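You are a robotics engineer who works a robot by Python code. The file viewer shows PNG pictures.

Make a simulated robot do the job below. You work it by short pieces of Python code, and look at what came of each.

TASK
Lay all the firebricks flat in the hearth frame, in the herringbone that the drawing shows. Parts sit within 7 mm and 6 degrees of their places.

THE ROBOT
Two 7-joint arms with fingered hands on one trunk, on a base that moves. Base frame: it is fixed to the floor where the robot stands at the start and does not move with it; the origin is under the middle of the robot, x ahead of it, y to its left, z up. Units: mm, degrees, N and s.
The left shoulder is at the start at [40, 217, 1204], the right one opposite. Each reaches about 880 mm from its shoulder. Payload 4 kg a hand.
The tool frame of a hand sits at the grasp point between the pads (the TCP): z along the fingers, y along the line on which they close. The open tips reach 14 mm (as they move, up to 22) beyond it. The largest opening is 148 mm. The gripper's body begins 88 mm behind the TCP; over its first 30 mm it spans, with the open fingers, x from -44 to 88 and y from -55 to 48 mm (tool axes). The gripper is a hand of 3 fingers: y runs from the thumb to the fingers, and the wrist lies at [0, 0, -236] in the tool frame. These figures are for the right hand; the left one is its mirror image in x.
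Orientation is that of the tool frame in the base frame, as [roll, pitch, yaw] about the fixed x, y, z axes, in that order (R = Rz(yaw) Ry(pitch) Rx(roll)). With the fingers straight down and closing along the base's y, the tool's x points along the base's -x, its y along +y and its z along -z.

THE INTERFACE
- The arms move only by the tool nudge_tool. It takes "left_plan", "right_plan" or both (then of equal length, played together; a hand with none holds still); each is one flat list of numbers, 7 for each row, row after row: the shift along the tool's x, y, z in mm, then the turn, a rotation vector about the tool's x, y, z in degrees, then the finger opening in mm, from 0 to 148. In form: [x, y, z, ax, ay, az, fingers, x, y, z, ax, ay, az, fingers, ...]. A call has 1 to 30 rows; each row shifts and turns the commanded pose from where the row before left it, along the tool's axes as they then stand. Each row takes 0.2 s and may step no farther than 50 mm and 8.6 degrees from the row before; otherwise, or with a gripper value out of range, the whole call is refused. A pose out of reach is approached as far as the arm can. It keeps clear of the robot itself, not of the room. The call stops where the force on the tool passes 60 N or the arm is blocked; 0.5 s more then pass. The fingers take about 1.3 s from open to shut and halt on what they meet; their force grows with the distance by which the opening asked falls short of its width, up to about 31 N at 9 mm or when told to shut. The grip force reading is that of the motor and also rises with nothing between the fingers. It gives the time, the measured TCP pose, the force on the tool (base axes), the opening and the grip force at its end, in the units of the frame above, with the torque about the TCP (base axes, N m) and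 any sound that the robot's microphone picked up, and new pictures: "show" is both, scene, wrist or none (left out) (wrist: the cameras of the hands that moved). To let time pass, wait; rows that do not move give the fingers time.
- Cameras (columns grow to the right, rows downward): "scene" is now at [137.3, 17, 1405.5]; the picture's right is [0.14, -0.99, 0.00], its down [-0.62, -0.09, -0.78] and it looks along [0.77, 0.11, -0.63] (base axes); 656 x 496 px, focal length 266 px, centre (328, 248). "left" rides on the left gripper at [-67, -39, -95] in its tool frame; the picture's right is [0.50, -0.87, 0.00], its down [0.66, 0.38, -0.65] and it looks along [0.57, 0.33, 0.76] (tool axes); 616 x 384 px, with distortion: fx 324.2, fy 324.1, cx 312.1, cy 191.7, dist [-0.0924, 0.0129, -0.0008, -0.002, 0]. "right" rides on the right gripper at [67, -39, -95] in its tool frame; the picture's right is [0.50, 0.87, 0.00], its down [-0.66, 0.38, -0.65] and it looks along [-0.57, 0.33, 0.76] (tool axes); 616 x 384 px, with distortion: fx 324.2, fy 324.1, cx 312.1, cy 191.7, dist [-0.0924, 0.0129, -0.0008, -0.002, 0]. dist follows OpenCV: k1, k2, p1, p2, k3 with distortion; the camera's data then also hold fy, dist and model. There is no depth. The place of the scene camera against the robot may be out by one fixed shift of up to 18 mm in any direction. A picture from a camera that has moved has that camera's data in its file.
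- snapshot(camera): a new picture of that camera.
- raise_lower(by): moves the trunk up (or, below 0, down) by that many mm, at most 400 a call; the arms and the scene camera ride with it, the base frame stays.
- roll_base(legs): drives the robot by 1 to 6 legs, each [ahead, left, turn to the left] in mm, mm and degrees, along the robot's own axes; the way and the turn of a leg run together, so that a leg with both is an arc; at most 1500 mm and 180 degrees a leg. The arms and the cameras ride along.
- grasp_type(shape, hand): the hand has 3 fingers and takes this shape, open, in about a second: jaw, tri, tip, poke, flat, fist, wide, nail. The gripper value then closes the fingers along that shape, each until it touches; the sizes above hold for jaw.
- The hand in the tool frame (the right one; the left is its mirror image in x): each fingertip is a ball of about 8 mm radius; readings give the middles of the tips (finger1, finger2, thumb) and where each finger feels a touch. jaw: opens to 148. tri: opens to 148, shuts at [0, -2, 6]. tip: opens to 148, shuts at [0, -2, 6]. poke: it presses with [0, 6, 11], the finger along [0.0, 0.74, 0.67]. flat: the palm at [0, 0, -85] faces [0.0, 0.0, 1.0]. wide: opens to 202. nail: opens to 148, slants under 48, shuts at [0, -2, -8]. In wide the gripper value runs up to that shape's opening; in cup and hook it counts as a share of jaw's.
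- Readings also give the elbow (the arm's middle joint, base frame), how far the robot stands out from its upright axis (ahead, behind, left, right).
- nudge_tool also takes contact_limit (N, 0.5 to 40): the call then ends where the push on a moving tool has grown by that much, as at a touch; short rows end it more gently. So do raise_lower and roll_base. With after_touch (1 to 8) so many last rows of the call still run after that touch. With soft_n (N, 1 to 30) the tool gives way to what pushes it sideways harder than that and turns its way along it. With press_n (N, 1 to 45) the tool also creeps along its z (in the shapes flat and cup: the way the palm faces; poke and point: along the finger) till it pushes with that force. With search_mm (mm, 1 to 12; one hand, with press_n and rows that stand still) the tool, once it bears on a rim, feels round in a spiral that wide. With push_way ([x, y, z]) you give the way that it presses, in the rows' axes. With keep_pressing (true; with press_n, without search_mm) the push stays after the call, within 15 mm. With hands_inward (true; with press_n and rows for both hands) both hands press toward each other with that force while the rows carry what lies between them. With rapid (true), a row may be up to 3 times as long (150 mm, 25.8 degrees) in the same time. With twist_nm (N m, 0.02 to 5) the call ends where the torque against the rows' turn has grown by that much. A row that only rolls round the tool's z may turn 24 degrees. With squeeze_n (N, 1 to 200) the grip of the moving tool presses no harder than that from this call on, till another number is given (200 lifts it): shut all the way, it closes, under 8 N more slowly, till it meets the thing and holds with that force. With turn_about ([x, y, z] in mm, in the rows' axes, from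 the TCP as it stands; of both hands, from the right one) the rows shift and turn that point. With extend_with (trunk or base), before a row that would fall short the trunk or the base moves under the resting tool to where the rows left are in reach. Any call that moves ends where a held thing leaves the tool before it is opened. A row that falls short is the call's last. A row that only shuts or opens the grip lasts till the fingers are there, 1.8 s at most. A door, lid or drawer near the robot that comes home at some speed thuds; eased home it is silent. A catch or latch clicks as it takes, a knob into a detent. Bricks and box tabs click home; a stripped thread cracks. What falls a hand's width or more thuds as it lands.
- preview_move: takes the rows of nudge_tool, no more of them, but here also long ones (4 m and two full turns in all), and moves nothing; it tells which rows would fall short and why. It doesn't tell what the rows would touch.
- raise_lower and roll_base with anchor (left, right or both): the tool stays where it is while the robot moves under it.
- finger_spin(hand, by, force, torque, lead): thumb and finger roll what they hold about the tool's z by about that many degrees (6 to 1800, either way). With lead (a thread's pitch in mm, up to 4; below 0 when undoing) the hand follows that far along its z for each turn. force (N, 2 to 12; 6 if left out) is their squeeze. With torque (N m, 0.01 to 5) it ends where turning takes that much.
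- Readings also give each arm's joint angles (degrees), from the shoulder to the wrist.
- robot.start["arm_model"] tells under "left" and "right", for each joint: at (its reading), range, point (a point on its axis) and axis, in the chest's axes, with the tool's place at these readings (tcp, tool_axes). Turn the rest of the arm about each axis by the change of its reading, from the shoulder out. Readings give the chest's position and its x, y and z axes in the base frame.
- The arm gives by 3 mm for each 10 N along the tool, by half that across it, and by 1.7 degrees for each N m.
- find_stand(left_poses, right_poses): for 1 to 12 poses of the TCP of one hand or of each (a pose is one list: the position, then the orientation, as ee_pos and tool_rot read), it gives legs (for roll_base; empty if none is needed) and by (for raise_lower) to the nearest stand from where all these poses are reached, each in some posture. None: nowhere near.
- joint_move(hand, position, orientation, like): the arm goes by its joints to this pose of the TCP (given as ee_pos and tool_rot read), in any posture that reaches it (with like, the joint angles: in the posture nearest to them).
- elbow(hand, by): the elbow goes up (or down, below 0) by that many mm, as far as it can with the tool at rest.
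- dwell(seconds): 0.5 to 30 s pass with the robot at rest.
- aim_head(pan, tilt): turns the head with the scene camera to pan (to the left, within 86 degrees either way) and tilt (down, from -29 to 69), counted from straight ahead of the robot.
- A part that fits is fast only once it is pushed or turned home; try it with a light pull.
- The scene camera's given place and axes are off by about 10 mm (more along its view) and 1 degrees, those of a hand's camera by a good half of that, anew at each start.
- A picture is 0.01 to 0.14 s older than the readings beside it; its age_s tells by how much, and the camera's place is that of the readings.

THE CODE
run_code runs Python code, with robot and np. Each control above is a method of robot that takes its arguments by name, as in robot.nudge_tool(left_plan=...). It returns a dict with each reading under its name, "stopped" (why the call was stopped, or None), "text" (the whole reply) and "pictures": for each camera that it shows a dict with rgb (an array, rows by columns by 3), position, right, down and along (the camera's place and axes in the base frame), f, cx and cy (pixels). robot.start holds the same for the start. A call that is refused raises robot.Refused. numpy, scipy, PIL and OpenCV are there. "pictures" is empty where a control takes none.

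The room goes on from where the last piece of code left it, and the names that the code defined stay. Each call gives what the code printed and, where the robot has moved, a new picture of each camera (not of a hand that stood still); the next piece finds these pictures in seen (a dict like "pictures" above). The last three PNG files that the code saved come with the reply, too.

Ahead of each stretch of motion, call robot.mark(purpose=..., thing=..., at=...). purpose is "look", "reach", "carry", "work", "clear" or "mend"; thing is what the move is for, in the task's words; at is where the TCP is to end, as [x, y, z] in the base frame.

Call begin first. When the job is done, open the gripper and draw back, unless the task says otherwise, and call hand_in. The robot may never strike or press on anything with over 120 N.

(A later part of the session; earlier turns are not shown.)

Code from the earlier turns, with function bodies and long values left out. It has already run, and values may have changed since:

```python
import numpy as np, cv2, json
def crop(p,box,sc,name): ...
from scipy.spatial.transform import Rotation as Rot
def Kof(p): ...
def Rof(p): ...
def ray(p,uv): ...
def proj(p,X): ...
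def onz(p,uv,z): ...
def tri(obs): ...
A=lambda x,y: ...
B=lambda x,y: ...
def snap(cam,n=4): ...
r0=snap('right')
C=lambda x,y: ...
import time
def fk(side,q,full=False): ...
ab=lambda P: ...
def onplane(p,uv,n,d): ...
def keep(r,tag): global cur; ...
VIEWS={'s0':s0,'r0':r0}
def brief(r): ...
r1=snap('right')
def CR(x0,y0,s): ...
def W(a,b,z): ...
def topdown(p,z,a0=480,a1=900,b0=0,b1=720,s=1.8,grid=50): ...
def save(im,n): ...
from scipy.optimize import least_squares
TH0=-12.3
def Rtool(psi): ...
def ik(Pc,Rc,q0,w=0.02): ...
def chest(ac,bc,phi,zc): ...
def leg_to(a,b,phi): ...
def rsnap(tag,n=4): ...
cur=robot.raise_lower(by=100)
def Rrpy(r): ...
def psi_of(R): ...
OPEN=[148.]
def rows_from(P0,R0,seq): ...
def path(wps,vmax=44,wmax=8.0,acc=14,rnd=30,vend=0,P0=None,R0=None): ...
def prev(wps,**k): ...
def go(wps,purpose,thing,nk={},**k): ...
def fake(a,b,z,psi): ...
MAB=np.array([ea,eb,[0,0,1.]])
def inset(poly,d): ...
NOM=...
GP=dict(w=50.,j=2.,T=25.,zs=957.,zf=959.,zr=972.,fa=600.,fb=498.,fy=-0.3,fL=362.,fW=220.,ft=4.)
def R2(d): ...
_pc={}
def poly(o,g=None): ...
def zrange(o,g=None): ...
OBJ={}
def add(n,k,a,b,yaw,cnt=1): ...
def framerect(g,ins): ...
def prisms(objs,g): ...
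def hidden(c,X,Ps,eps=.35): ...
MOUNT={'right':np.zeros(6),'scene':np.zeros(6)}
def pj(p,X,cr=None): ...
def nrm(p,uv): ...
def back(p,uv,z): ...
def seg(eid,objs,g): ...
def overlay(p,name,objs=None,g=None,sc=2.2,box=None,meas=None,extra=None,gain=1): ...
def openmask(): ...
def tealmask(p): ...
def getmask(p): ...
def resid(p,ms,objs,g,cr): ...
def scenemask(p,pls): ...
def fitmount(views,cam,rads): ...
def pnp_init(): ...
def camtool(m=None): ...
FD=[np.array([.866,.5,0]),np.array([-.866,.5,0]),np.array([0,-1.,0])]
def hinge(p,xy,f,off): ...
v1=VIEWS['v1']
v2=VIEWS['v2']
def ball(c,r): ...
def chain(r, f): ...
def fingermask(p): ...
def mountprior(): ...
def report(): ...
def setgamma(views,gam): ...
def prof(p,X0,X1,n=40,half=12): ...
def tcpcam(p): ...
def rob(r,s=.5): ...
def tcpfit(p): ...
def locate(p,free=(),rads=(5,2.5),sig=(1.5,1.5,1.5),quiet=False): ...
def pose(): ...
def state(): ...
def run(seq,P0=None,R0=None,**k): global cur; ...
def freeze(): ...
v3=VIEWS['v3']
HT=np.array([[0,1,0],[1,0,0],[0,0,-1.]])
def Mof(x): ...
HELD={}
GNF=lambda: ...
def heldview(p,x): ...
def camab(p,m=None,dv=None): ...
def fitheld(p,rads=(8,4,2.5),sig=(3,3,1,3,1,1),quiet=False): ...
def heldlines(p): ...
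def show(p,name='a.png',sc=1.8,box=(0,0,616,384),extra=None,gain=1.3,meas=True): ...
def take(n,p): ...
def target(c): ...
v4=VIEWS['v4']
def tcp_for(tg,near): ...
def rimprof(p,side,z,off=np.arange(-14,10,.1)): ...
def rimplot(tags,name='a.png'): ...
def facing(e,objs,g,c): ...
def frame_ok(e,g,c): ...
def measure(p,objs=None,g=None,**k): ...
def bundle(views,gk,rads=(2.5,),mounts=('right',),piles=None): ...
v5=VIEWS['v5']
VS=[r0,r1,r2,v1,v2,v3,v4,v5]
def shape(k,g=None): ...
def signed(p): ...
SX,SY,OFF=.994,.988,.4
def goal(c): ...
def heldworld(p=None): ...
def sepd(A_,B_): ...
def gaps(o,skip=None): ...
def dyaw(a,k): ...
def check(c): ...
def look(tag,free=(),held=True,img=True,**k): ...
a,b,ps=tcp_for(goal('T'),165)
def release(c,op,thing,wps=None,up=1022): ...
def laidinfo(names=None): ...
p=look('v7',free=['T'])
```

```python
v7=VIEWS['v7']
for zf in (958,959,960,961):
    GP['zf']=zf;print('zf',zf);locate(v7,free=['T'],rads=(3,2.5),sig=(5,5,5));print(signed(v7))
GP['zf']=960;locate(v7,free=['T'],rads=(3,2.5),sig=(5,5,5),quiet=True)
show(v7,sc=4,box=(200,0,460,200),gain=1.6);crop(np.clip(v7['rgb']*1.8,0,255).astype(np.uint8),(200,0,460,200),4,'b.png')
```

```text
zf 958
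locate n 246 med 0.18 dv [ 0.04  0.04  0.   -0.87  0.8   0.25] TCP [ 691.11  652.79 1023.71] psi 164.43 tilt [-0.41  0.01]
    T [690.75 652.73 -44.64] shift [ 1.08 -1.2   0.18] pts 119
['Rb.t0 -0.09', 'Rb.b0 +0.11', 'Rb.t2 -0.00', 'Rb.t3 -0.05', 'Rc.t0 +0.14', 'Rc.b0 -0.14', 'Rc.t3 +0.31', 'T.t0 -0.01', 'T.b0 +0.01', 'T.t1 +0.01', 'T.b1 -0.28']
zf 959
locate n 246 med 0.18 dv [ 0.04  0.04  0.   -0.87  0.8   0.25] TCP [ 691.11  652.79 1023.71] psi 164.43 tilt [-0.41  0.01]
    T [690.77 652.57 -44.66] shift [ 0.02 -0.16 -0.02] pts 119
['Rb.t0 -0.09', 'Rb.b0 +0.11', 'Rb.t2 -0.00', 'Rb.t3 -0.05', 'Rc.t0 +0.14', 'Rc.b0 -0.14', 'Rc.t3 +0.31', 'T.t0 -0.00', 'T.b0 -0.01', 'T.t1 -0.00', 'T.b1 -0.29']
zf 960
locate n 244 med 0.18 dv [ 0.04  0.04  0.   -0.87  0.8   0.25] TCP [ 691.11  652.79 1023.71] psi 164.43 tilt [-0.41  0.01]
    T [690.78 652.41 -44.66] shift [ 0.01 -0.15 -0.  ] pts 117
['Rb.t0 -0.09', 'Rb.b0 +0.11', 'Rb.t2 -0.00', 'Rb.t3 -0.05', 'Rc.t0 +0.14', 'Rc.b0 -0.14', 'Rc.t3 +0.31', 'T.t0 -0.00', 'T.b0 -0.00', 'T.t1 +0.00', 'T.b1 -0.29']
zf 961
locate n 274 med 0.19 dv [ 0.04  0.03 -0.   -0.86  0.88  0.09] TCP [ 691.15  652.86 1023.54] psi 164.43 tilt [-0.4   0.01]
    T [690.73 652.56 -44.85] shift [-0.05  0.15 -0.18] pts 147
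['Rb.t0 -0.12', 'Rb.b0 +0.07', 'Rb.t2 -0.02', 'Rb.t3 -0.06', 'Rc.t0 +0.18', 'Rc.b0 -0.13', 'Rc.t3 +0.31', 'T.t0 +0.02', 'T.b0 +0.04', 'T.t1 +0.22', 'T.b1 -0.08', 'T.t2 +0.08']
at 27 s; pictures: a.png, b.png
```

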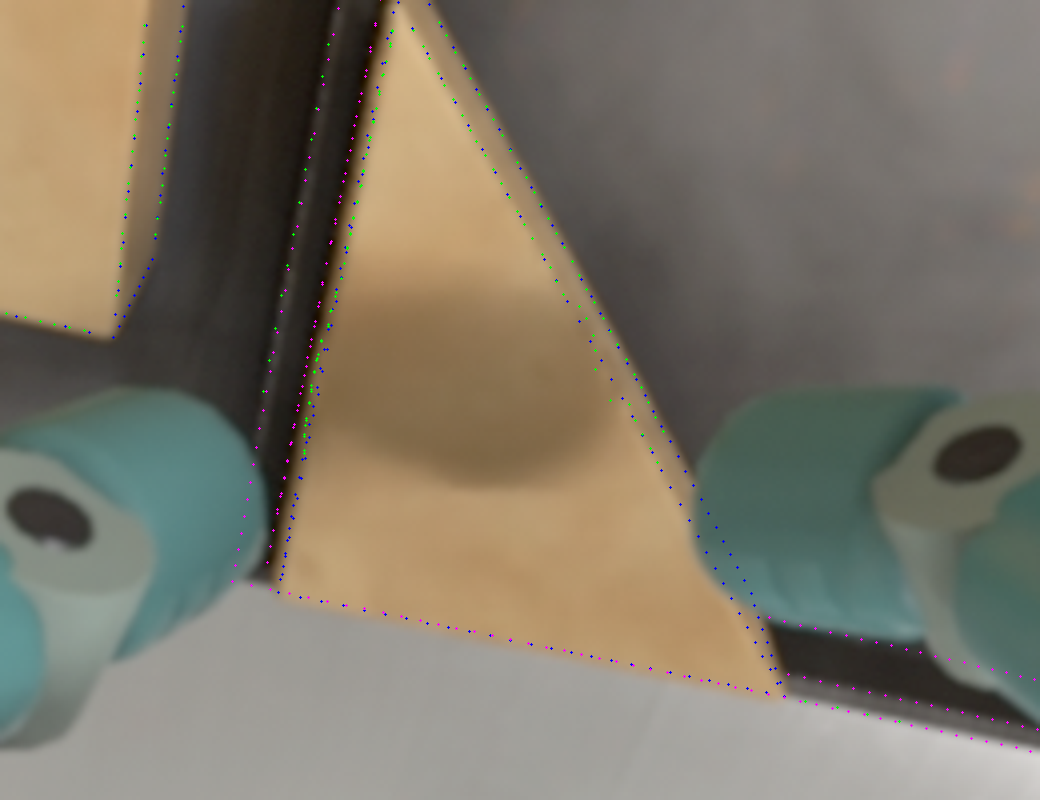

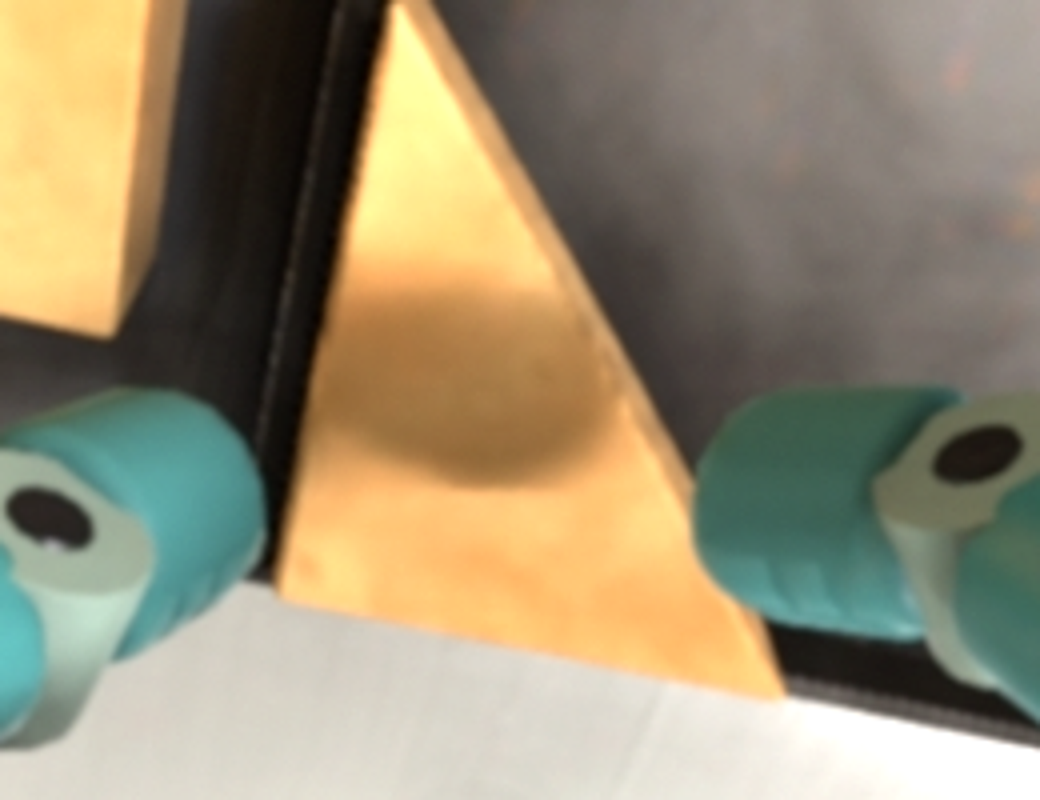

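```python
GP['zf']=961.3;GP['jT']=1.7;GP['jR']=1.8;GP['js']=1.7;GP['jW']=1.6;GP['jL']=1.6
src=None
def chain2(r,f):
    if f<2: h=(np.interp(r,[8,25,39,82],[26,42,54,77]),np.interp(r,[8,25,39,82],[-10.5,-12,-13.7,-18]));m=(np.interp(r,[8,25,39,82],[43,53,61,66]),-45.)
    else: h=(np.interp(r,[8,26,39,82],[21,36.7,49,78]),-17.);m=(np.interp(r,[8,26,39,82],[45,55,62,65]),-48.)
    return np.array([(r,6,8.),(*h,10.),(*m,12. if f<2 else 14.),(46,-92,13.)])
def chain(r,f):
    c=chain2(r,f);c[0,:2]+=(c[1,:2]-c[0,:2])*.1;c[:,2]+=[2.5,2,2,2 if f<2 else 5];return c
def pdist(X,pl,z0,z1):
    e=np.roll(pl,-1,0)-pl;d=X[:,None,:2]-pl[None];t=np.clip((d*e).sum(2)/(e*e).sum(1),0,1);dd=np.linalg.norm(d-t[...,None]*e,axis=2).min(1)
    ins=((d[...,0]*e[:,1]-d[...,1]*e[:,0])<0).all(1);dz=np.maximum(X[:,2]-z1,z0-X[:,2])
    return np.where(ins,np.maximum(dz,-dd),np.hypot(dd,np.maximum(dz,0)))
FAZ=[60,-60,180]
def clear(a,b,z,ps,op,objs=None,only=None):
    """smallest clearance of each finger, and to what"""
    Ps=prisms(OBJ if objs is None else objs,GP);out=[]
    for f in range(3):
        ch=chain2(op/2+8,f);t=np.linspace(0,1,9)[:,None];C_=np.concatenate([ch[i]*(1-t)+ch[i+1]*t for i in range(2)]);az=np.radians(ps+FAZ[f])
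        X=np.c_[a+C_[:,0]*np.cos(az),b+C_[:,0]*np.sin(az),z-C_[:,1]]
        ds=sorted((round(float((pdist(X,pl,z0,z1)-C_[:,2]).min()),1),n) for n,pl,z0,z1 in Ps)
        out.append(ds[:2])
    return out
def grip(n,ps,single=None,shift=None,marg=2.5,obj=None,bias=0):
    """TCP a,b,psi and approach opening. single: azimuth (world) of the lone finger for bricks; shift along local x."""
    o=obj or OBJ[n];k=o['k'];pl=shape(k)
    if k in 'sT':
        az0=45 if k=='s' else 270;hyp=1 if k=='s' else 0
        N=[];D_=[]
        for i in range(3):
            e=pl[(i+1)%3]-pl[i];nn=np.array([e[1],-e[0]])/np.linalg.norm(e);N.append([*nn,1 if i==hyp else np.cos(np.radians(15))]);D_.append(nn@pl[i]+7)
        cx,cy,r=np.linalg.solve(N,D_);loc=np.array([cx,cy]);r+=1+marg
    else:
        hw=pl[:,1].max()
        az0={'L':90,'R':-90}.get(k) or (90 if np.cos(np.radians(single-o['yaw']-90))>0 else -90)
        r=(2*hw+16+2*marg)/1.5;loc=np.array([(0 if k=='W' else -6.5) if shift is None else shift,np.sign(az0)*(hw+8+marg-r+bias)])
    p0=o['yaw']+az0+180;p0+=120*np.round((ps-p0)/120)
    c=np.array([o['a'],o['b']])+R2(o['yaw'])@loc
    return c[0],c[1],p0,2*(r-8)
p=VIEWS['v7'];p.pop('mask');locate(p,free=['T'],rads=(3,2.5),sig=(5,5,5));laidinfo()
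for ps in (240,360):
    a,b,p0,op=grip('Rc',ps);print(np.array([a,b,p0,op]),clear(a,b,zrange(OBJ['Rc'])[1]+3,p0,op))
a,b,p0,op=grip('Rc',360);P=ab(pose()[0])[0]
print(cur['text'].split('turn about')[1][:60])
prev([(P[0]+10,P[1]-4,1040,P_ if False else 190,55),(a,b,1040,p0-10,op),(a,b,1004,p0,op)],rnd=30,wmax=8.4,vmax=46)
```

```text
locate n 269 med 0.18 dv [ 0.05  0.04  0.01 -0.92  0.8   0.36] TCP [ 691.06  652.79 1023.82] psi 164.43 tilt [-0.41  0.02]
    T [690.68 652.48 -44.74] shift [-0.1   0.07 -0.08] pts 145
T vs nominal -0.3 -1.4 0.29 vs goal -1.0 -2.0 {'far': 1.6, 'left': 2.8}
[840.62 602.09 238.85  76.27] [[(2.5, 'Rc'), (37.7, 'Rd')], [(0.7, 'Rb'), (2.5, 'Rc')], [(2.5, 'Rc'), (74.6, 'Rb')]]
[840.62 602.09 358.85  76.27] [[(2.5, 'Rc'), (74.6, 'Rb')], [(2.5, 'Rc'), (37.7, 'Rd')], [(2.5, 'Rb'), (2.5, 'Rc')]]
 the tool's z of: [130.0, -240.0]
trunk travel left (down, u
27 rows: every row is in reach
right fingertips at the last pose, as now bent (base frame): [[971.0, 433.0, 997.0], [959.0, 381.0, 997.0], [920.0, 418.0, 997.0]]
at 27 s; pictures: scene
```

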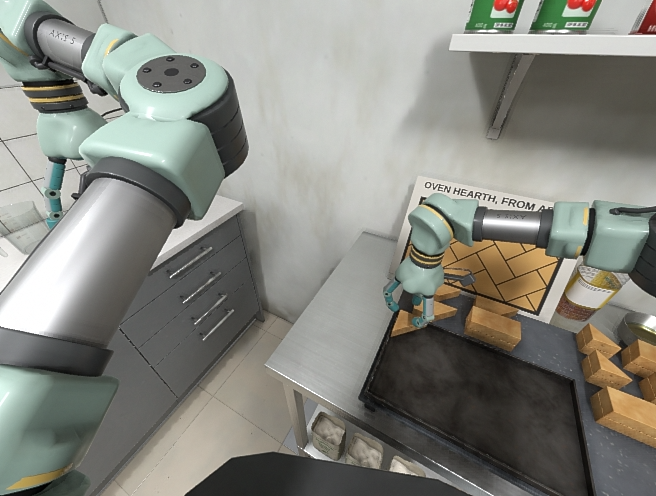

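```python
go([(P[0]+30,P[1]-12,1035,205,55),(a,b,1032,p0-6,op),(a,b,1004,p0,op)],'reach','cut firebrick',rnd=[40,22],wmax=8.4,vmax=46)
p=look('v8',free=['Rc']);print(signed(p))
a,b,p0,op=grip('Rc',360);print(np.array([a,b,p0,op]),clear(a,b,zrange(OBJ['Rc'])[1]+3,p0,op),cur['right_fingertips'])
```

```text
t 34.0 stop: - | ab [ 842.22  604.19 1002.5 ] psi 358.9 F [ 0.87  0.7  -0.5 ] w 75.9 gf 0.1 q [93, 18, -118, 46, -94, 86, -159]
locate n 333 med 0.17 dv [-0.07 -0.03 -0.06  0.51 -0.91 -0.2 ] TCP [ 842.59  603.28 1002.69] psi 358.87 tilt [ 0.08 -0.22]
    Rc [829.98 596.55 -90.15] shift [1.03 0.74 0.99] pts 173
['td0.b2 -3.34', 'Rb.t0 +0.02', 'Rb.t1 +0.02', 'Rb.t2 -0.48', 'Rb.b2 +0.25', 'Rc.t0 +0.17', 'Rc.b0 -0.10', 'Rc.t1 +0.02', 'Rc.t2 +0.01', 'Rc.t3 -0.03', 'Rc.b3 +0.07', 'Rd.t1 -0.77', 'Rd.t2 +1.14', 'Rd.t3 +1.20', 'Rd.b3 -0.31']
[841.53 603.02 359.85  76.27] [[(2.5, 'Rc'), (74.9, 'Rb')], [(2.5, 'Rc'), (39.6, 'Rd')], [(2.5, 'Rc'), (3.3, 'Rb')]] [[40.1, 22.6, 5.6], [-39.7, 23.1, 5.5], [-0.2, -46.4, 5.4]]
at 34 s; pictures: scene, right, a.png
```

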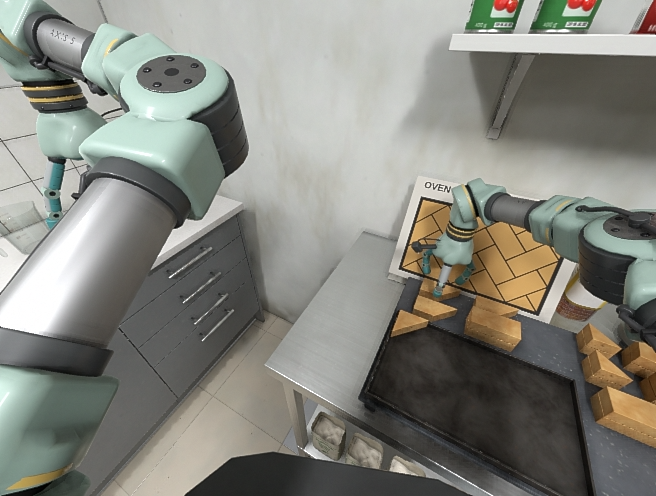

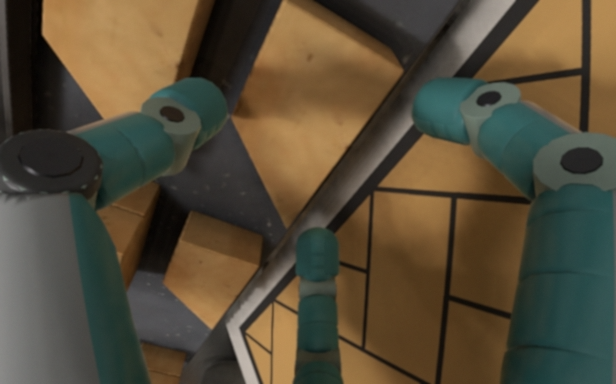

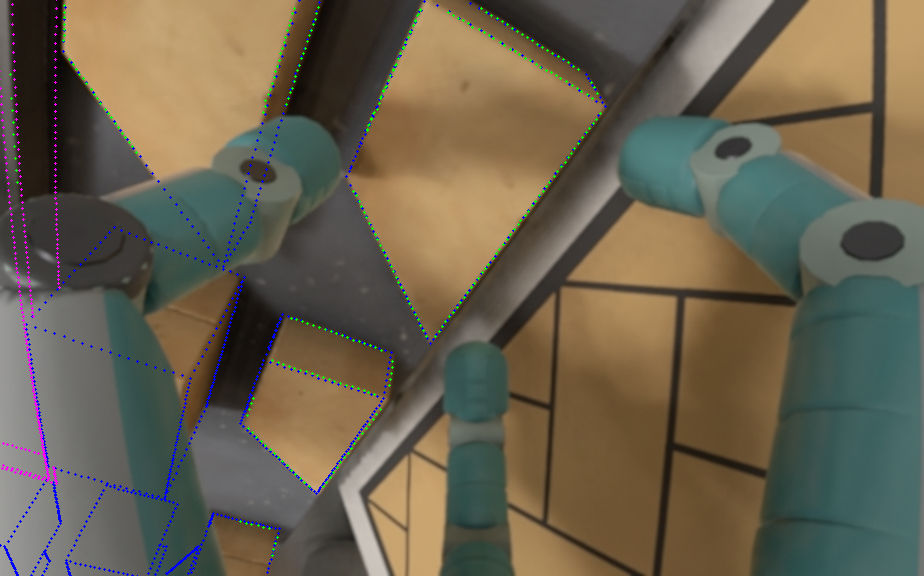

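```python
from scipy.sparse import lil_matrix
def bundle(views,gk,rads=(2.5,),piles=None,mount=True):
    allo=[o for p in views for o in p['objs'].values() if not o.get('laid')]+[o for o in OBJ.values() if not o.get('laid')]
    piles=piles or sorted({o['pile'] for o in allo});rep={n:[o for o in allo if o['pile']==n] for n in piles}
    laid=[(p,n) for p in views for n,o in p['objs'].items() if o.get('laid') and p.get('uselaid')]
    for rad in rads:
        MS=[[m for m in measure(p,rad=rad) if m['e'][0]=='frame' or not p['objs'][m['e'][0]].get('laid')] for p in views]
        x0=np.r_[[GP[k] for k in gk],np.ravel([[rep[n][-1][k] for k in ('a','b','yaw')] for n in piles]),MOUNT['right'],np.ravel([p['dv'] for p in views])]
        def unpack(x):
            i=0
            for k in gk: GP[k]=x[i];i+=1
            for n in piles:
                for o in rep[n]: o['a'],o['b'],o['yaw']=x[i:i+3]
                i+=3
            MOUNT['right']=x[i:i+6].copy();i+=6
            for p in views: p['dv']=x[i:i+6].copy();i+=6
        def f(x):
            unpack(x);r=rob(np.concatenate([resid(p,ms,p['objs'],GP,camab(p)) for p,ms in zip(views,MS)]),.35)*.6
            pr=[MOUNT['right']/np.array([.5]*3+[3]*3)]+[(p['dv']-p.get('d0',0))/np.array([.08]*3+[.55]*3) for p in views]
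            return np.r_[r,np.ravel(pr),(x-x0)*.1,mountprior(),(tcpfit(v3)[0][2]-14.3-GP['zs'])/.3]
        nr=len(f(x0));Sp=lil_matrix((nr,len(x0)),dtype=int);ng=len(gk);im=ng+3*len(piles);i=0
        Sp[:,:ng]=1;Sp[:,im:im+6]=1
        for vi,ms in enumerate(MS):
            for m in ms:
                n=len(m['w']);Sp[i:i+n,im+6+6*vi:im+12+6*vi]=1
                if m['e'][0]!='frame':
                    pl=views[vi]['objs'][m['e'][0]]['pile']
                    if pl in piles: j=ng+3*piles.index(pl);Sp[i:i+n,j:j+3]=1
                i+=n
        i+=6
        for vi in range(len(views)):
            for j in range(6): Sp[i,im+6+6*vi+j]=1;i+=1
        for j in range(len(x0)): Sp[i,j]=1;i+=1
        vi=[k for k,p in enumerate(views) if p is v3]
        if vi: Sp[nr-1,im+6+6*vi[0]:im+12+6*vi[0]]=1
        from scipy.optimize._numdiff import approx_derivative,group_columns
        Sp=Sp.tocsc();gr=group_columns(Sp)
        r=least_squares(f,x0,jac=lambda x:approx_derivative(f,x,method='2-point',abs_step=1e-4,sparsity=(Sp,gr)).toarray(),max_nfev=14,x_scale='jac');unpack(r.x)
        print([(p.get('tag'),len(x),round(float(np.median(abs(x))),2)) for p,x in ((p,resid(p,ms,p['objs'],GP,camab(p))) for p,ms in zip(views,MS))])
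    for p,ms in zip(views,MS): p['ms']=ms
    return MS
VS=[r0,r1,v1,v2,v3,v4,v5,VIEWS['v6'],v7,VIEWS['v8']]
t=time.time();bundle(VS,['jW','jL','jR','js','jT','T','zs','zr','fa','fb','fy','fL','fW','ft'],rads=(3,2.5));report();print();print(np.array([(p['dv']-p['d0']) for p in VS]),camtool()[0],time.time()-t)
print(signed(VIEWS['v8']))
```

```text
[(None, 302, 0.16), (None, 144, 0.22), ('v1', 301, 0.15), ('v2', 289, 0.12), ('v3', 251, 0.12), ('v4', 72, 0.07), ('v5', 126, 0.11), ('v6', 128, 0.13), ('v7', 128, 0.16), ('v8', 350, 0.16)]
[(None, 303, 0.16), (None, 146, 0.21), ('v1', 303, 0.15), ('v2', 286, 0.12), ('v3', 249, 0.11), ('v4', 71, 0.07), ('v5', 129, 0.11), ('v6', 129, 0.14), ('v7', 127, 0.15), ('v8', 339, 0.17)]
{'w': 50.0, 'j': 1.96, 'T': 24.61, 'zs': 957.42, 'zf': 961.3, 'zr': 975.14, 'fa': 605.88, 'fb': 498.11, 'fy': -0.03, 'fL': 362.12, 'fW': 221.07, 'ft': 3.93, 'jW': 1.26, 'jL': 1.39, 'jR': 1.92, 'js': 2.0, 'jT': 1.81} {'right': array([ 0.06,  0.21,  0.06, -2.34,  3.64,  2.58]), 'scene': array([ 0.28, -0.49, -0.32, -1.05,  3.96, -6.06])}
L0 [530.97  82.45 -90.15]; Ra [599.3   82.7  -89.85]; Wa0 [657.13 115.44 -84.86]; Wb0 [678.89 238.24 -90.13]; ta0 [751.28  84.81 -90.56]; tb0 [751.6  180.32 -90.2 ]; tc0 [751.81 275.52 -88.86]; td0 [823.55 274.37 -89.3 ]; Wc0 [ 823.5   161.25 -100.47]; Wd0 [762.3  474.48 -90.  ]; Rb [758.02 597.12 -89.9 ]; Rc [830.13 596.93 -90.03]; Rd [829.54 462.76 -90.14]; T [690.68 652.48 -44.74]; 
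[[ 0.    0.04  0.01 -0.01  0.14 -0.03]
 [ 0.01 -0.07  0.02  0.23  0.09  0.3 ]
 [-0.02 -0.06 -0.02  0.15 -0.44  0.32]
 [-0.    0.03  0.   -0.18  0.29  0.16]
 [-0.   -0.01  0.02 -0.01 -0.18 -0.1 ]
 [ 0.01  0.02  0.   -0.1   0.17 -0.03]
 [-0.02 -0.02 -0.    0.33 -0.48 -0.02]
 [-0.    0.    0.   -0.07 -0.01 -0.39]
 [ 0.03  0.01  0.   -0.47  0.41  0.3 ]
 [ 0.03 -0.01 -0.    0.15  0.02 -0.5 ]] [ 62.08 -38.5  -95.73] 13.584020853042603
['td0.b2 -1.12', 'Rb.t0 -0.20', 'Rb.t1 +0.00', 'Rb.t2 -0.33', 'Rb.b2 +0.38', 'Rc.t0 +0.08', 'Rc.b0 -0.18', 'Rc.t1 -0.05', 'Rc.t2 +0.01', 'Rc.t3 -0.05', 'Rc.b3 +0.03', 'Rd.t1 +0.12', 'Rd.t2 +0.11', 'Rd.t3 +0.29', 'Rd.b3 -1.30']
at 34 s; pictures: none, as the robot has not moved
```

```python
NAME={'W':'whole firebrick','L':'cut firebrick','R':'cut firebrick','s':'small triangular firebrick','T':'large triangular firebrick'}
def down_grip(n,G_,depth=3.,sq=9):
    a,b,p0,op=G_;z=zrange(OBJ[n])[1]+6-depth;P,R=pose();Q=MAB@P;ps=psi_of(R);ps+=360*np.round((p0-ps)/360)
    robot.mark(purpose='reach',thing=NAME[OBJ[n]['k']],at=list(map(float,W(a,b,z))))
    nrow=max(4,int(np.ceil((Q[2]-z)/4.8)));seq=[]
    for i in range(1,nrow+1):
        t=min(1,i/2);seq.append((W(Q[0]+(a-Q[0])*t,Q[1]+(b-Q[1])*t,Q[2]+(z-Q[2])*i/nrow),Rtool(ps+(p0-ps)*t),op))
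    run(seq,contact_limit=3.)
    if cur['stopped']: return False
    P,R=pose();run([(P,R,0)],squeeze_n=sq);print('tips r',np.linalg.norm(np.array(cur['right_fingertips'])[:,:2],axis=1),'z',np.array(cur['right_fingertips'])[:,2])
    return True
def gripped(n,tag,img=True):
    p=rsnap(tag);take(n,p);fitheld(p,rads=(6,3,2.5),sig=(3,3,1,3,.7,.7));locate(p)
    if img: show(p,sc=1.5)
    return p
locate(VIEWS['v8']);G_=grip('Rc',360);print(G_)
if down_grip('Rc',G_): gripped('Rc','v9')
```

```text
locate n 339 med 0.17 dv [ 0.02 -0.01 -0.    0.17  0.05 -0.5 ] TCP [ 842.28  604.43 1002.27] psi 358.93 tilt [ 0.06 -0.12]
(np.float64(841.644117857535), np.float64(603.4190894286224), np.float64(359.96874422069897), np.float64(76.11317667191527))
t 35.4 stop: - | ab [840.28 601.82 986.5 ] psi 359.9 F [ 0.68 -0.77  0.  ] w 75.9 gf 0.1 q [91, 18, -118, 47, -94, 84, -159]
t 36.7 stop: - | ab [840.22 602.11 986.5 ] psi 359.9 F [ 0.73  0.88 -0.9 ] w 61.4 gf 9.3 q [91, 18, -118, 46, -94, 84, -159]
  >> ['right_mean force: [0.25, 0.04, -0.17]', 'right_touch: [[29.3, 14.7, 5.8], [-30.7, 14.9, 6.4], [0.3, -34.5, 6.2]]']
tips r [34.67 36.78 41.2 ] z [5.2 4.9 6.1]
held [ -10.47   -6.87  -28.23 -449.75    0.15   -0.26] change [ 1.05 -0.37 -0.62  0.25  0.15 -0.26] sd [0.2  0.14 0.23 0.19 0.26 0.52] n 215 med 0.15 [('t0', 32), ('b0', 30), ('t1', 38), ('t2', 28), ('t3', 46), ('b3', 36), ('v3', 5)]
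locate n 146 med 0.2 dv [ 0.08  0.    0.01  0.45  0.29 -0.86] TCP [840.23 602.82 985.11] psi 359.97 tilt [ 0.06 -0.18]
at 37 s; pictures: scene, right, a.png
```

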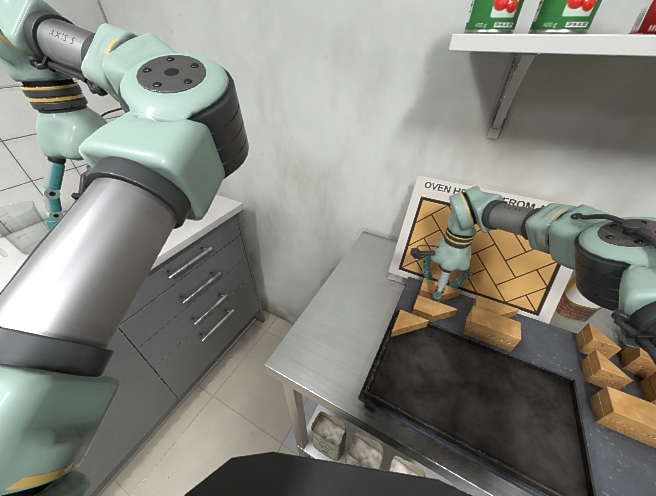

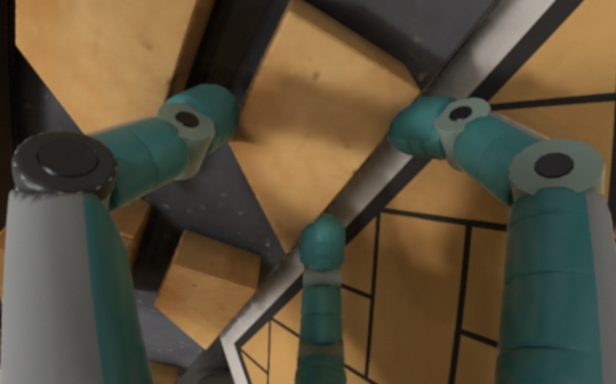

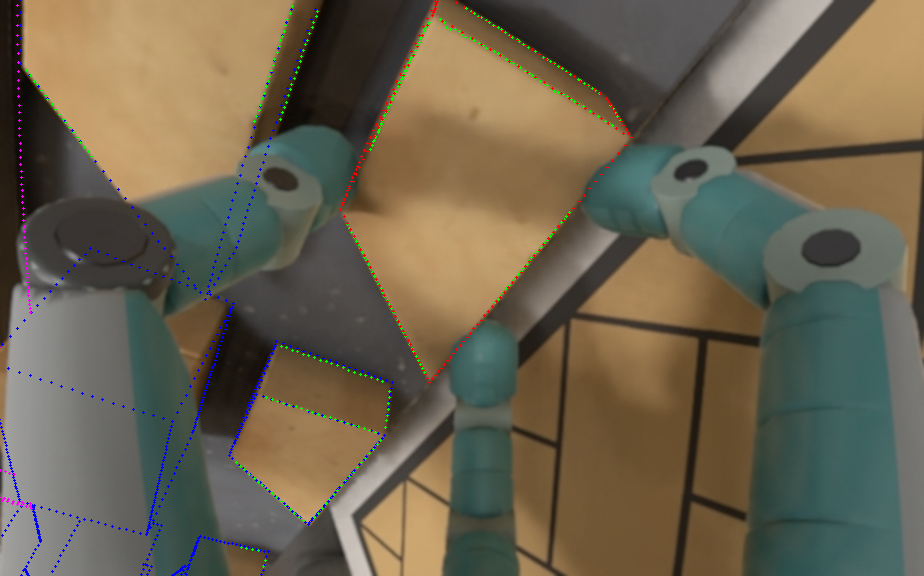

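```python
def carry(c,off,near,zc=None,via=None,tag=None,free=None,**k):
    a,b,ps=tcp_for(goal(c),near);P,R=pose();Q=MAB@P;p0=psi_of(R);p0+=360*np.round((ps-p0)/360) if k.pop('short',True) else 0
    p0=k.pop('p0',p0);zh=GP['zf']+GP['T']+5-HELD['x'][2];zc=zc or zh+20
    w=[(Q[0],Q[1],max(zc,Q[2]+12),p0,0)]+(via or [])+[(a+off[0],b+off[1],zh+20,ps,0),(a+off[0],b+off[1],zh,ps,0)]
    go(w,'carry',NAME[HELD['k']],rnd=[14]+[50]*len(via or [])+[14],wmax=8.4,vmax=46,**k)
    if cur['stopped']: return
    fr=free if free is not None else [n for n,o in OBJ.items() if o.get('laid') and sepd(poly(o),poly(goal(c)))<6]
    p=look(tag or 'h_'+c,free=fr,sig=(1,1,.7));check(c);laidinfo(fr);return p
p=carry('Tf',(-3,-4),225);print(cur['right_fingertips'])
```

```text
t 42.1 stop: - | ab [ 619.31  638.9  1019.1 ] psi 225.2 F [-0.01  0.51 -1.6 ] w 56.9 gf 8.8 q [97, 28, -109, 108, -114, 86, 29]
  >> ['right_touch: [[23.5, 13.7, 12.9], [-25.2, 13.8, 12.1], [0.8, -33.7, 6.2]]']
held [  -7.96   -5.96  -26.63 -448.26    1.01   -0.4 ] change [ 2.51  0.91  1.6   1.49  0.86 -0.14] sd [0.41 0.19 0.62 0.29 0.27 0.75] n 172 med 0.17 [('t0', 32), ('b0', 21), ('t1', 37), ('t3', 46), ('b3', 36)]
locate n 17 med 0.1 dv [-0.    0.    0.   -0.04 -0.04 -0.  ] TCP [ 620.3   639.05 1018.72] psi 225.18 tilt [0.06 0.11]
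    T [690.8  652.6  -44.76] shift [ 0.12  0.12 -0.02] pts 17
piece-goal da -3.3 db -8.8 dyaw 1.96 | bottom 30.8 over floor | tilt [-0.49  0.89] gaps {'T': 6.0, 'left': 9.0}
T vs nominal -0.5 -1.5 0.27 vs goal -1.2 -2.1 {'far': 1.7, 'left': 2.7}
[[24.2, 17.9, 4.0], [-24.0, 19.5, 4.3], [0.0, -39.8, 6.4]]
at 42 s; pictures: scene, right, a.png
```

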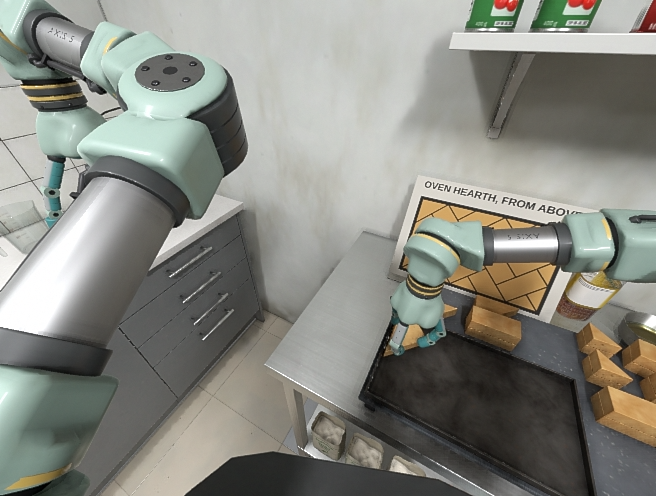

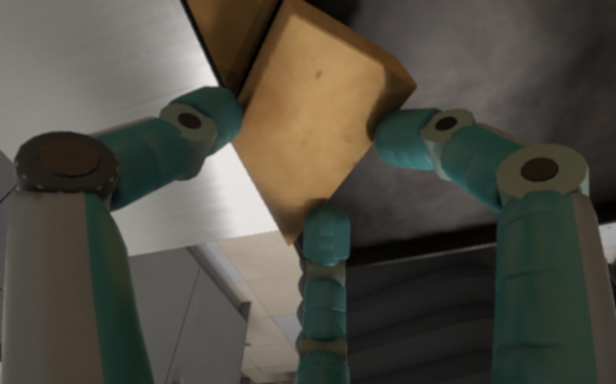

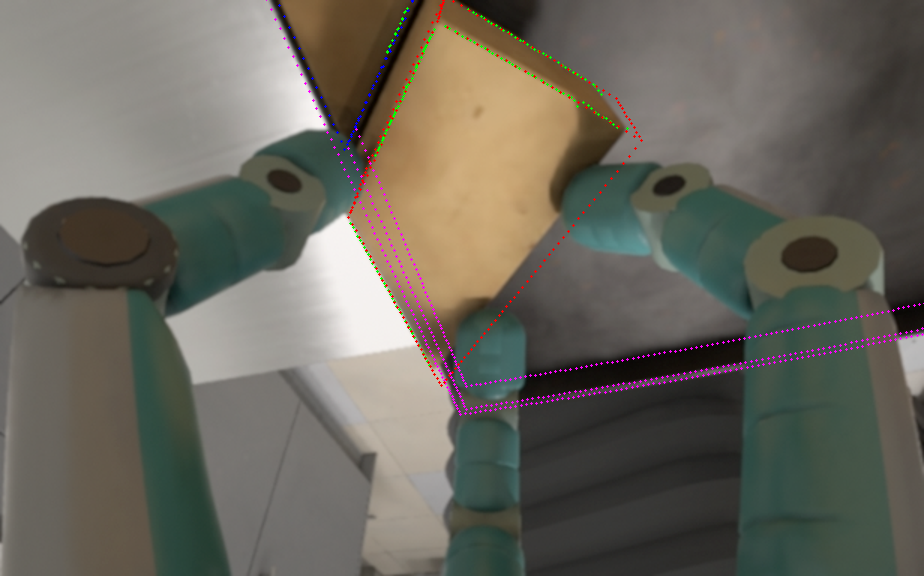

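```python
p=VIEWS['h_Tf']
# corners of the top face, picked by eye
pl=shape('R');T_=GP['T'];Q=CR(0,0,1.5)
obs=[((*pl[0],T_),Q(437,22)),((*pl[1],T_),Q(349,215)),((*pl[2],T_),Q(434,368)),((*pl[3],T_),Q(620,130)),((*pl[3],0),Q(606,100))]
x0=VIEWS['v9']['hx']
r=least_squares(lambda x:np.r_[np.ravel([pj(heldview(p,x),np.array(X))[0]-uv for X,uv in obs]),(x-x0)/20],x0);print(r.x,r.fun[:10])
HELD['x']=r.x;fitheld(p,rads=(4,2.5),sig=(5,5,5,5,5,5));locate(p,free=['T'],sig=(1,1,.7));check('Tf');show(p,sc=2.2,box=(130,0,520,330))
Rm,t=Mof(HELD['x']);print('top corners in hand frame',(np.c_[pl,np.full(4,T_)]@Rm.T+t))
s=snap('scene');crop(s,(360,280,480,380),8,'b.png')
```

```text
[  -9.03   -8.6   -34.01 -448.95    0.42    1.23] [-0.92  1.4   0.25 -4.48  1.38  2.25  2.99  3.36 -3.62 -2.75]
held [ -12.62   -6.67  -30.35 -449.76    1.12    7.7 ] change [-3.59  1.93  3.66 -0.81  0.7   6.48] sd [0.14 0.14 0.27 0.17 0.27 0.32] n 206 med 0.17 [('t0', 31), ('b0', 33), ('v0', 2), ('t1', 36), ('t2', 21), ('t3', 43), ('b3', 33), ('v3', 7)]
locate n 11 med 0.1 dv [-0.    0.    0.   -0.03 -0.03 -0.  ] TCP [ 620.32  639.07 1018.72] psi 225.18 tilt [0.06 0.11]
    T [690.87 652.67 -44.78] shift [ 0.07  0.07 -0.01] pts 11
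piece-goal da -0.5 db -5.0 dyaw 0.37 | bottom 27.1 over floor | tilt [-6.26 -4.77] gaps {'T': 2.7, 'left': 5.6}
top corners in hand frame [[-33.29  41.75  -1.76]
 [-33.15  -6.88  -2.74]
 [ 14.64 -54.69 -10.14]
 [ 14.36  42.02  -8.21]]
scene diff 1.1601885921014607 [array([ 403.5,  567. , 1510.3]), array([ 403.5,  567. , 1510.3])]
at 42 s; pictures: a.png, b.png
```

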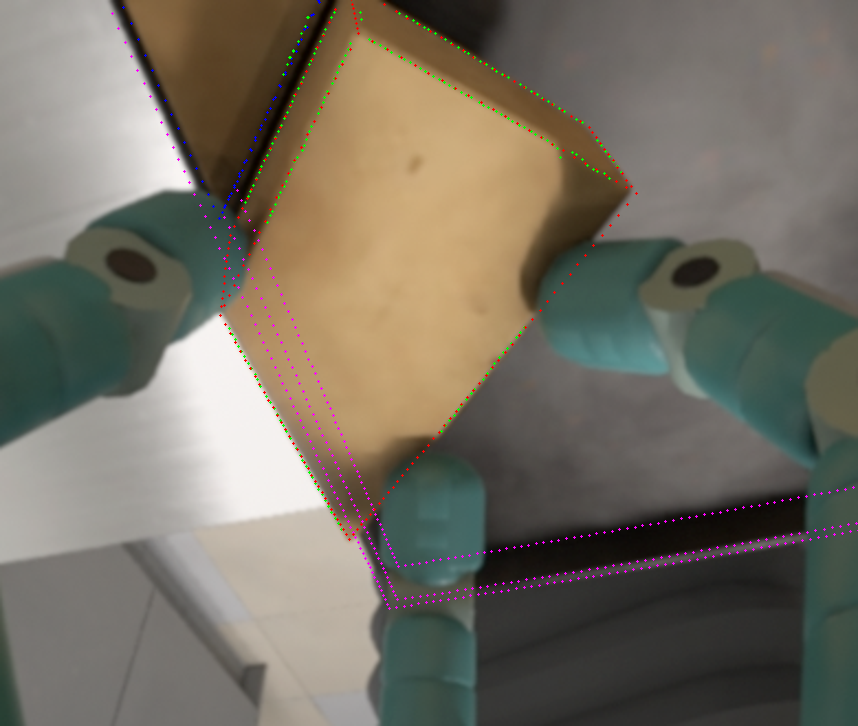

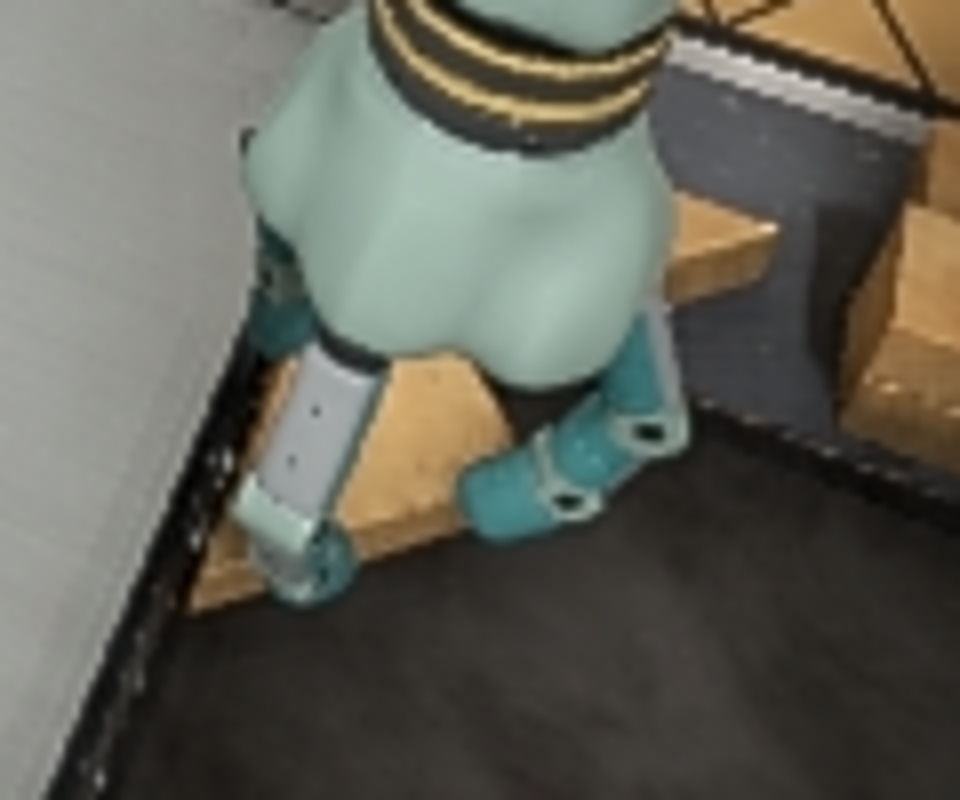

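```python
def lower(c,off,zend=None,near=None,push=(0,0),tag=None,lim=3.,zin=None):
    P,R=pose();Q=MAB@P;ps0=psi_of(R);o,_=heldworld();t=goal(c)
    dps=dyaw(t['yaw']-o['yaw'],o['k']);d=Q[:2]-[o['a'],o['b']];E_=np.array([t['a'],t['b']])+R2(dps)@d+push;ps=ps0+dps
    ztop=GP['zf']+GP['T'];zend=zend or ztop+14.3+1.0;zin=zin or ztop-3-HELD['x'][2];zin=max(zin,zend+3)
    S_=E_+off;seq=[]
    n1=max(2,int(np.ceil((Q[2]-zin)/4.8)))
    for i in range(1,n1+1):
        f=min(1,i/max(1,n1-1));seq.append((W(*(Q[:2]+(S_-Q[:2])*f),Q[2]+(zin-Q[2])*i/n1),Rtool(ps0+dps*f),0))
    n2=max(3,int(np.ceil((zin-zend)/3.5)))
    for i in range(1,n2+1):
        f=min(1,i/min(n2-1,3));seq.append((W(*(S_+(E_-S_)*f),zin+(zend-zin)*i/n2),Rtool(ps),0))
    robot.mark(purpose='carry',thing=NAME[HELD['k']],at=list(map(float,seq[-1][0])))
    run(seq,contact_limit=lim)
    fr=[n for n,q in OBJ.items() if q.get('laid') and sepd(poly(q),poly(t))<6]
    p=look(tag or 'l_'+c,free=fr,sig=(1,1,.7));check(c);laidinfo(fr);return p
p=lower('Tf',np.array([-1.5,-3.]),zin=1009)
```

```text
t 43.8 stop: - | ab [ 620.97  644.89 1003.1 ] psi 224.5 F [ 0.4  -0.42 -1.9 ] w 56.6 gf 9.0 q [95, 26, -110, 106, -116, 85, 30]
  >> ['right_touch: [[23.4, 14.1, 12.2], [-25.9, 14.2, 12.7], [0.1, -34.5, 6.3]]']
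held [ -12.5    -6.75  -30.26 -449.69    0.87    8.19] change [ 0.12 -0.08  0.09  0.07 -0.24  0.48] sd [0.24 0.19 0.33 0.21 0.33 0.55] n 194 med 0.27 [('t0', 31), ('b0', 26), ('v0', 2), ('t1', 35), ('t2', 21), ('t3', 40), ('b3', 32), ('v3', 7)]
locate n 27 med 0.08 dv [-0.03 -0.    0.    0.   -0.68 -0.28] TCP [ 621.43  644.5  1002.43] psi 224.53 tilt [-0.03  0.09]
    T [690.87 653.47 -44.87] shift [-0.    0.8  -0.09] pts 17
piece-goal da 0.6 db 0.4 dyaw -0.20 | bottom 10.9 over floor | tilt [-6.4 -5.2] gaps {'T': -1.1, 'left': 0.2}
T vs nominal -0.5 -0.6 0.17 vs goal -1.1 -1.2 {'far': 1.8, 'left': 1.8}
at 44 s; pictures: scene, right, a.png
```

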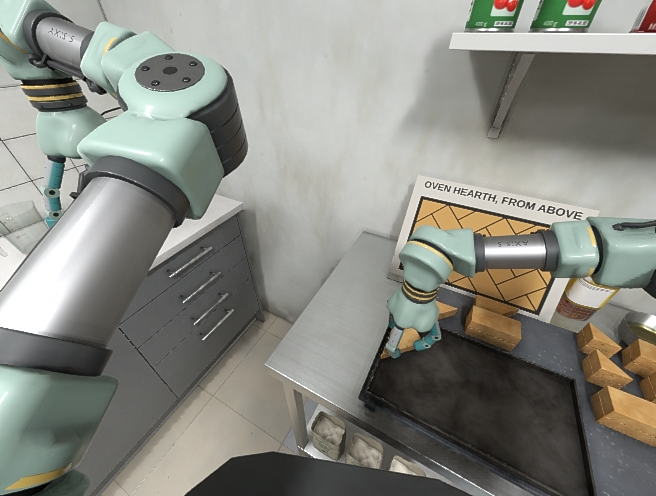

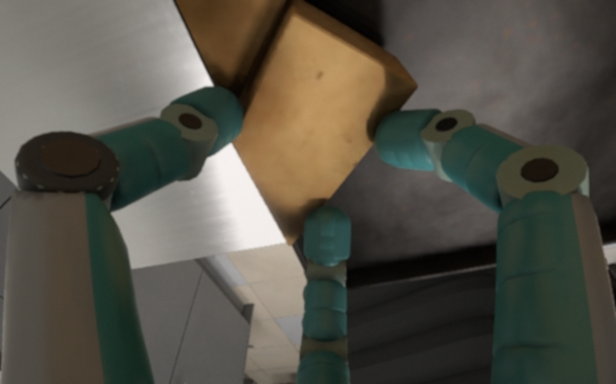

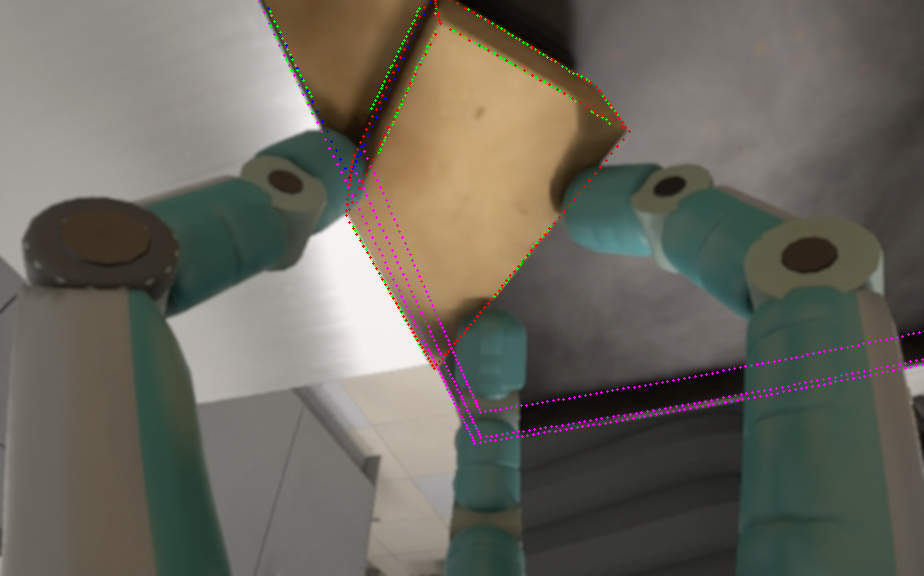

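```python
TILT=[np.eye(3)]
def Rlevel(psi):
    t=np.radians(psi+TH0); y=np.array([np.cos(t),np.sin(t),0]); z=np.array([0,0,-1.]); return np.c_[np.cross(y,z),y,z]
def Rtool(psi): return Rlevel(psi)@TILT[0]
def psi_of(R): return (np.degrees(np.arctan2(R[1,1]-R[0,0],R[0,1]+R[1,0]))-TH0)%360
def settilt(f,deg):
    # finger f's tip goes up
    TILT[0]=Rot.from_rotvec(np.cross([0,0,1.],FD[f])*np.radians(deg)).as_matrix()
settilt(2,4);print(TILT[0]@(FD[2]*43+[0,0,6]),TILT[0]@(FD[0]*43+[0,0,6]))
def clear(a,b,z,ps,op,objs=None,rs=None,nb=2):
    Ps=prisms(OBJ if objs is None else objs,GP);out=[];R=MAB@Rtool(ps)
    for f in range(3):
        ch=chain2(op/2+8 if rs is None else rs[f],f);t=np.linspace(0,1,9)[:,None];C_=np.concatenate([ch[i]*(1-t)+ch[i+1]*t for i in range(2)])
        X=np.array([a,b,z])+(C_[:,:1]*FD[f]+C_[:,1:2]*[0,0,1.])@R.T
        out.append(sorted((round(float((pdist(X,pl,z0,z1)-C_[:,2]).min()),1),n) for n,pl,z0,z1 in Ps)[:nb])
    return out
_grip0=grip
def grip(n,ps,single=None,shift=None,marg=2.5,bias=0,tilt=4.,depth=4.):
    """sets the lean; gives a,b,z,psi,opening. depth: of the lone finger's middle under the top"""
    o=OBJ[n];a,b,p0,op=_grip0(n,ps,single,shift,marg,None,bias);f=2
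    if o['k'] in 'sT': tilt=0
    else:
        az=o['yaw']+({'L':90,'R':-90}.get(o['k']) or (90 if np.cos(np.radians(single-o['yaw']-90))>0 else -90))
        f=int(np.argmax([np.cos(np.radians(p0+FAZ[i]-az)) for i in range(3)]))
    settilt(f,tilt);R=MAB@Rtool(p0);c=R@[0,0,6.];tip=R@(FD[f]*(op/2+8-marg-1)+[0,0,6.])
    return a-c[0],b-c[1],zrange(o)[1]-depth-tip[2],p0,op
def heldlevel():
    TH_=HT@TILT[0]@HT;Rm,t=Mof(HELD['x']);Rl=TH_@Rm;return TH_@t,np.degrees(np.arctan2(Rl[1,0],Rl[0,0]))
def tcp_for(tg,near):
    t,yw=heldlevel();ps=tg['yaw']-yw;per=180 if HELD['k']=='W' else 360;ps+=per*np.round((near-ps)/per)
    c=np.array([tg['a'],tg['b']])-R2(ps)@t[:2];return c[0],c[1],ps
def take(n,p):
    freeze();o=OBJ.pop(n);p['objs']=OBJ;P,R=pose();RH=MAB@R@HT;t=RH.T@(np.array([o['a'],o['b'],zrange(o)[0]])-MAB@P)
    Rm=RH.T@Rot.from_euler('z',o['yaw'],degrees=True).as_matrix();z=Rm[:,2];ax=np.cross([0,0,1.],z);tv=np.degrees(ax/max(np.linalg.norm(ax),1e-9)*np.arccos(min(1,z[2])))
    Rz=Rot.from_rotvec(np.radians(tv)).as_matrix().T@Rm
    HELD.clear();HELD.update(n=n,k=o['k'],x=np.array([*t,np.degrees(np.arctan2(Rz[1,0],Rz[0,0])),tv[0],tv[1]]))
def down_grip(n,G_,sq=9):
    a,b,z,p0,op=G_;P,R=pose();Q=MAB@P;ps=psi_of(R);ps+=360*np.round((p0-ps)/360)
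    robot.mark(purpose='reach',thing=NAME[OBJ[n]['k']],at=list(map(float,W(a,b,z))))
    nrow=max(4,int(np.ceil((Q[2]-z)/4.8)));seq=[]
    for i in range(1,nrow+1):
        t=min(1,i/2);seq.append((W(Q[0]+(a-Q[0])*t,Q[1]+(b-Q[1])*t,Q[2]+(z-Q[2])*i/nrow),Rtool(ps+(p0-ps)*t),op))
    run(seq,contact_limit=3.)
    if cur['stopped']: return False
    P,R=pose();run([(P,R,0)],squeeze_n=sq);print('tips',cur['right_fingertips'])
    return True
def goseq(seq,P0=None,R0=None,**k):
    while seq:
        n=len(seq) if len(seq)<=30 else (len(seq)+1)//2
        run(seq[:n],P0,R0,**k);seq=seq[n:];P0=R0=None
        if cur['stopped']: break
def letgo(c,op,up=None):
    """open, rise straight till the tips are clear"""
    o,_=heldworld();freeze();P,R=pose()
    robot.mark(purpose='clear',thing=NAME[o['k']],at=list(map(float,P)))
    run([(P,R,op)],P,R)
    OBJ[c]=dict(k=o['k'],a=o['a'],b=o['b'],yaw=o['yaw'],laid=True,lv=0,pile=c);HELD.clear()
def approach(n,G_,zc=None,via=None,tag=None,free=None,p0=None):
    a,b,z,ps,op=G_;P,R=pose();Q=MAB@P;zh=zrange(OBJ[n])[1]+23;zc=zc or max(zh+20,1030)
    if p0 is None: p0=psi_of(R);p0+=360*np.round((ps-p0)/360)
    seq=path([(Q[0],Q[1],zc,p0,OPEN[0])]+(via or [])+[(a,b,max(zc,zh+20),ps,op),(a,b,zh,ps,op)],rnd=[min(25,max(8,zc-1012))]+[50]*len(via or [])+[15],wmax=8.4,vmax=46)
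    robot.mark(purpose='reach',thing=NAME[OBJ[n]['k']],at=list(map(float,W(a,b,z))));goseq(seq)
    if cur['stopped']: return
    return lookpile(n,tag,free)
def lookpile(n,tag=None,free=None):
    p=rsnap(tag or 'a_'+n);p['objs']=OBJ;locate(p,quiet=True);locate(p,free=[n]+(free or []),rads=(3,2.5),sig=(.7,.7,.7));show(p,sc=1.5);return p
TILT[0]=np.eye(3)
letgo('Tf',80)
G_=grip('Wd1',240,single=180);print(np.array(G_),clear(*G_))
approach('Wd1',G_,zc=1048)
s=snap('scene');crop(s,(360,280,480,380),6,'b.png')
```

```text
[  0.   -43.31   2.99] [37.24 21.03  7.49]
t 45.1 stop: - | ab [ 621.34  645.07 1002.8 ] psi 224.5 F [ 0.25  0.26 -0.5 ] w 79.3 gf 0.1 q [95, 26, -110, 106, -116, 85, 30]
  >> ['right_mean force: [-0.16, 0.02, -0.93]']
[ 774.34  474.48 1005.63  240.     76.99] [[(2.4, 'Wd1'), (11.1, 'Wd0')], [(2.4, 'Wd1'), (15.3, 'Wd0')], [(2.4, 'Wd1'), (10.3, 'Rd')]]
t 47.6 stop: - | ab [ 773.76  475.04 1027.9 ] psi 239.9 F [-0.37  0.74  0.5 ] w 77.5 gf 0.0 q [100, 43, -116, 81, -103, 89, -32]
locate n 158 med 0.25 dv [ 0.01 -0.01 -0.09 -0.14  0.86 -0.13] TCP [ 774.55  475.94 1027.78] psi 239.76 tilt [-4.    0.01]
    Wd1 [762.56 473.95 -90.02] shift [ 0.26 -0.53 -0.02] pts 38
scene diff 1.1571688783461898 [array([ 403.5,  565.9, 1510.3]), array([ 403.5,  565.9, 1510.3])]
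at 48 s; pictures: scene, right, a.png, b.png
```

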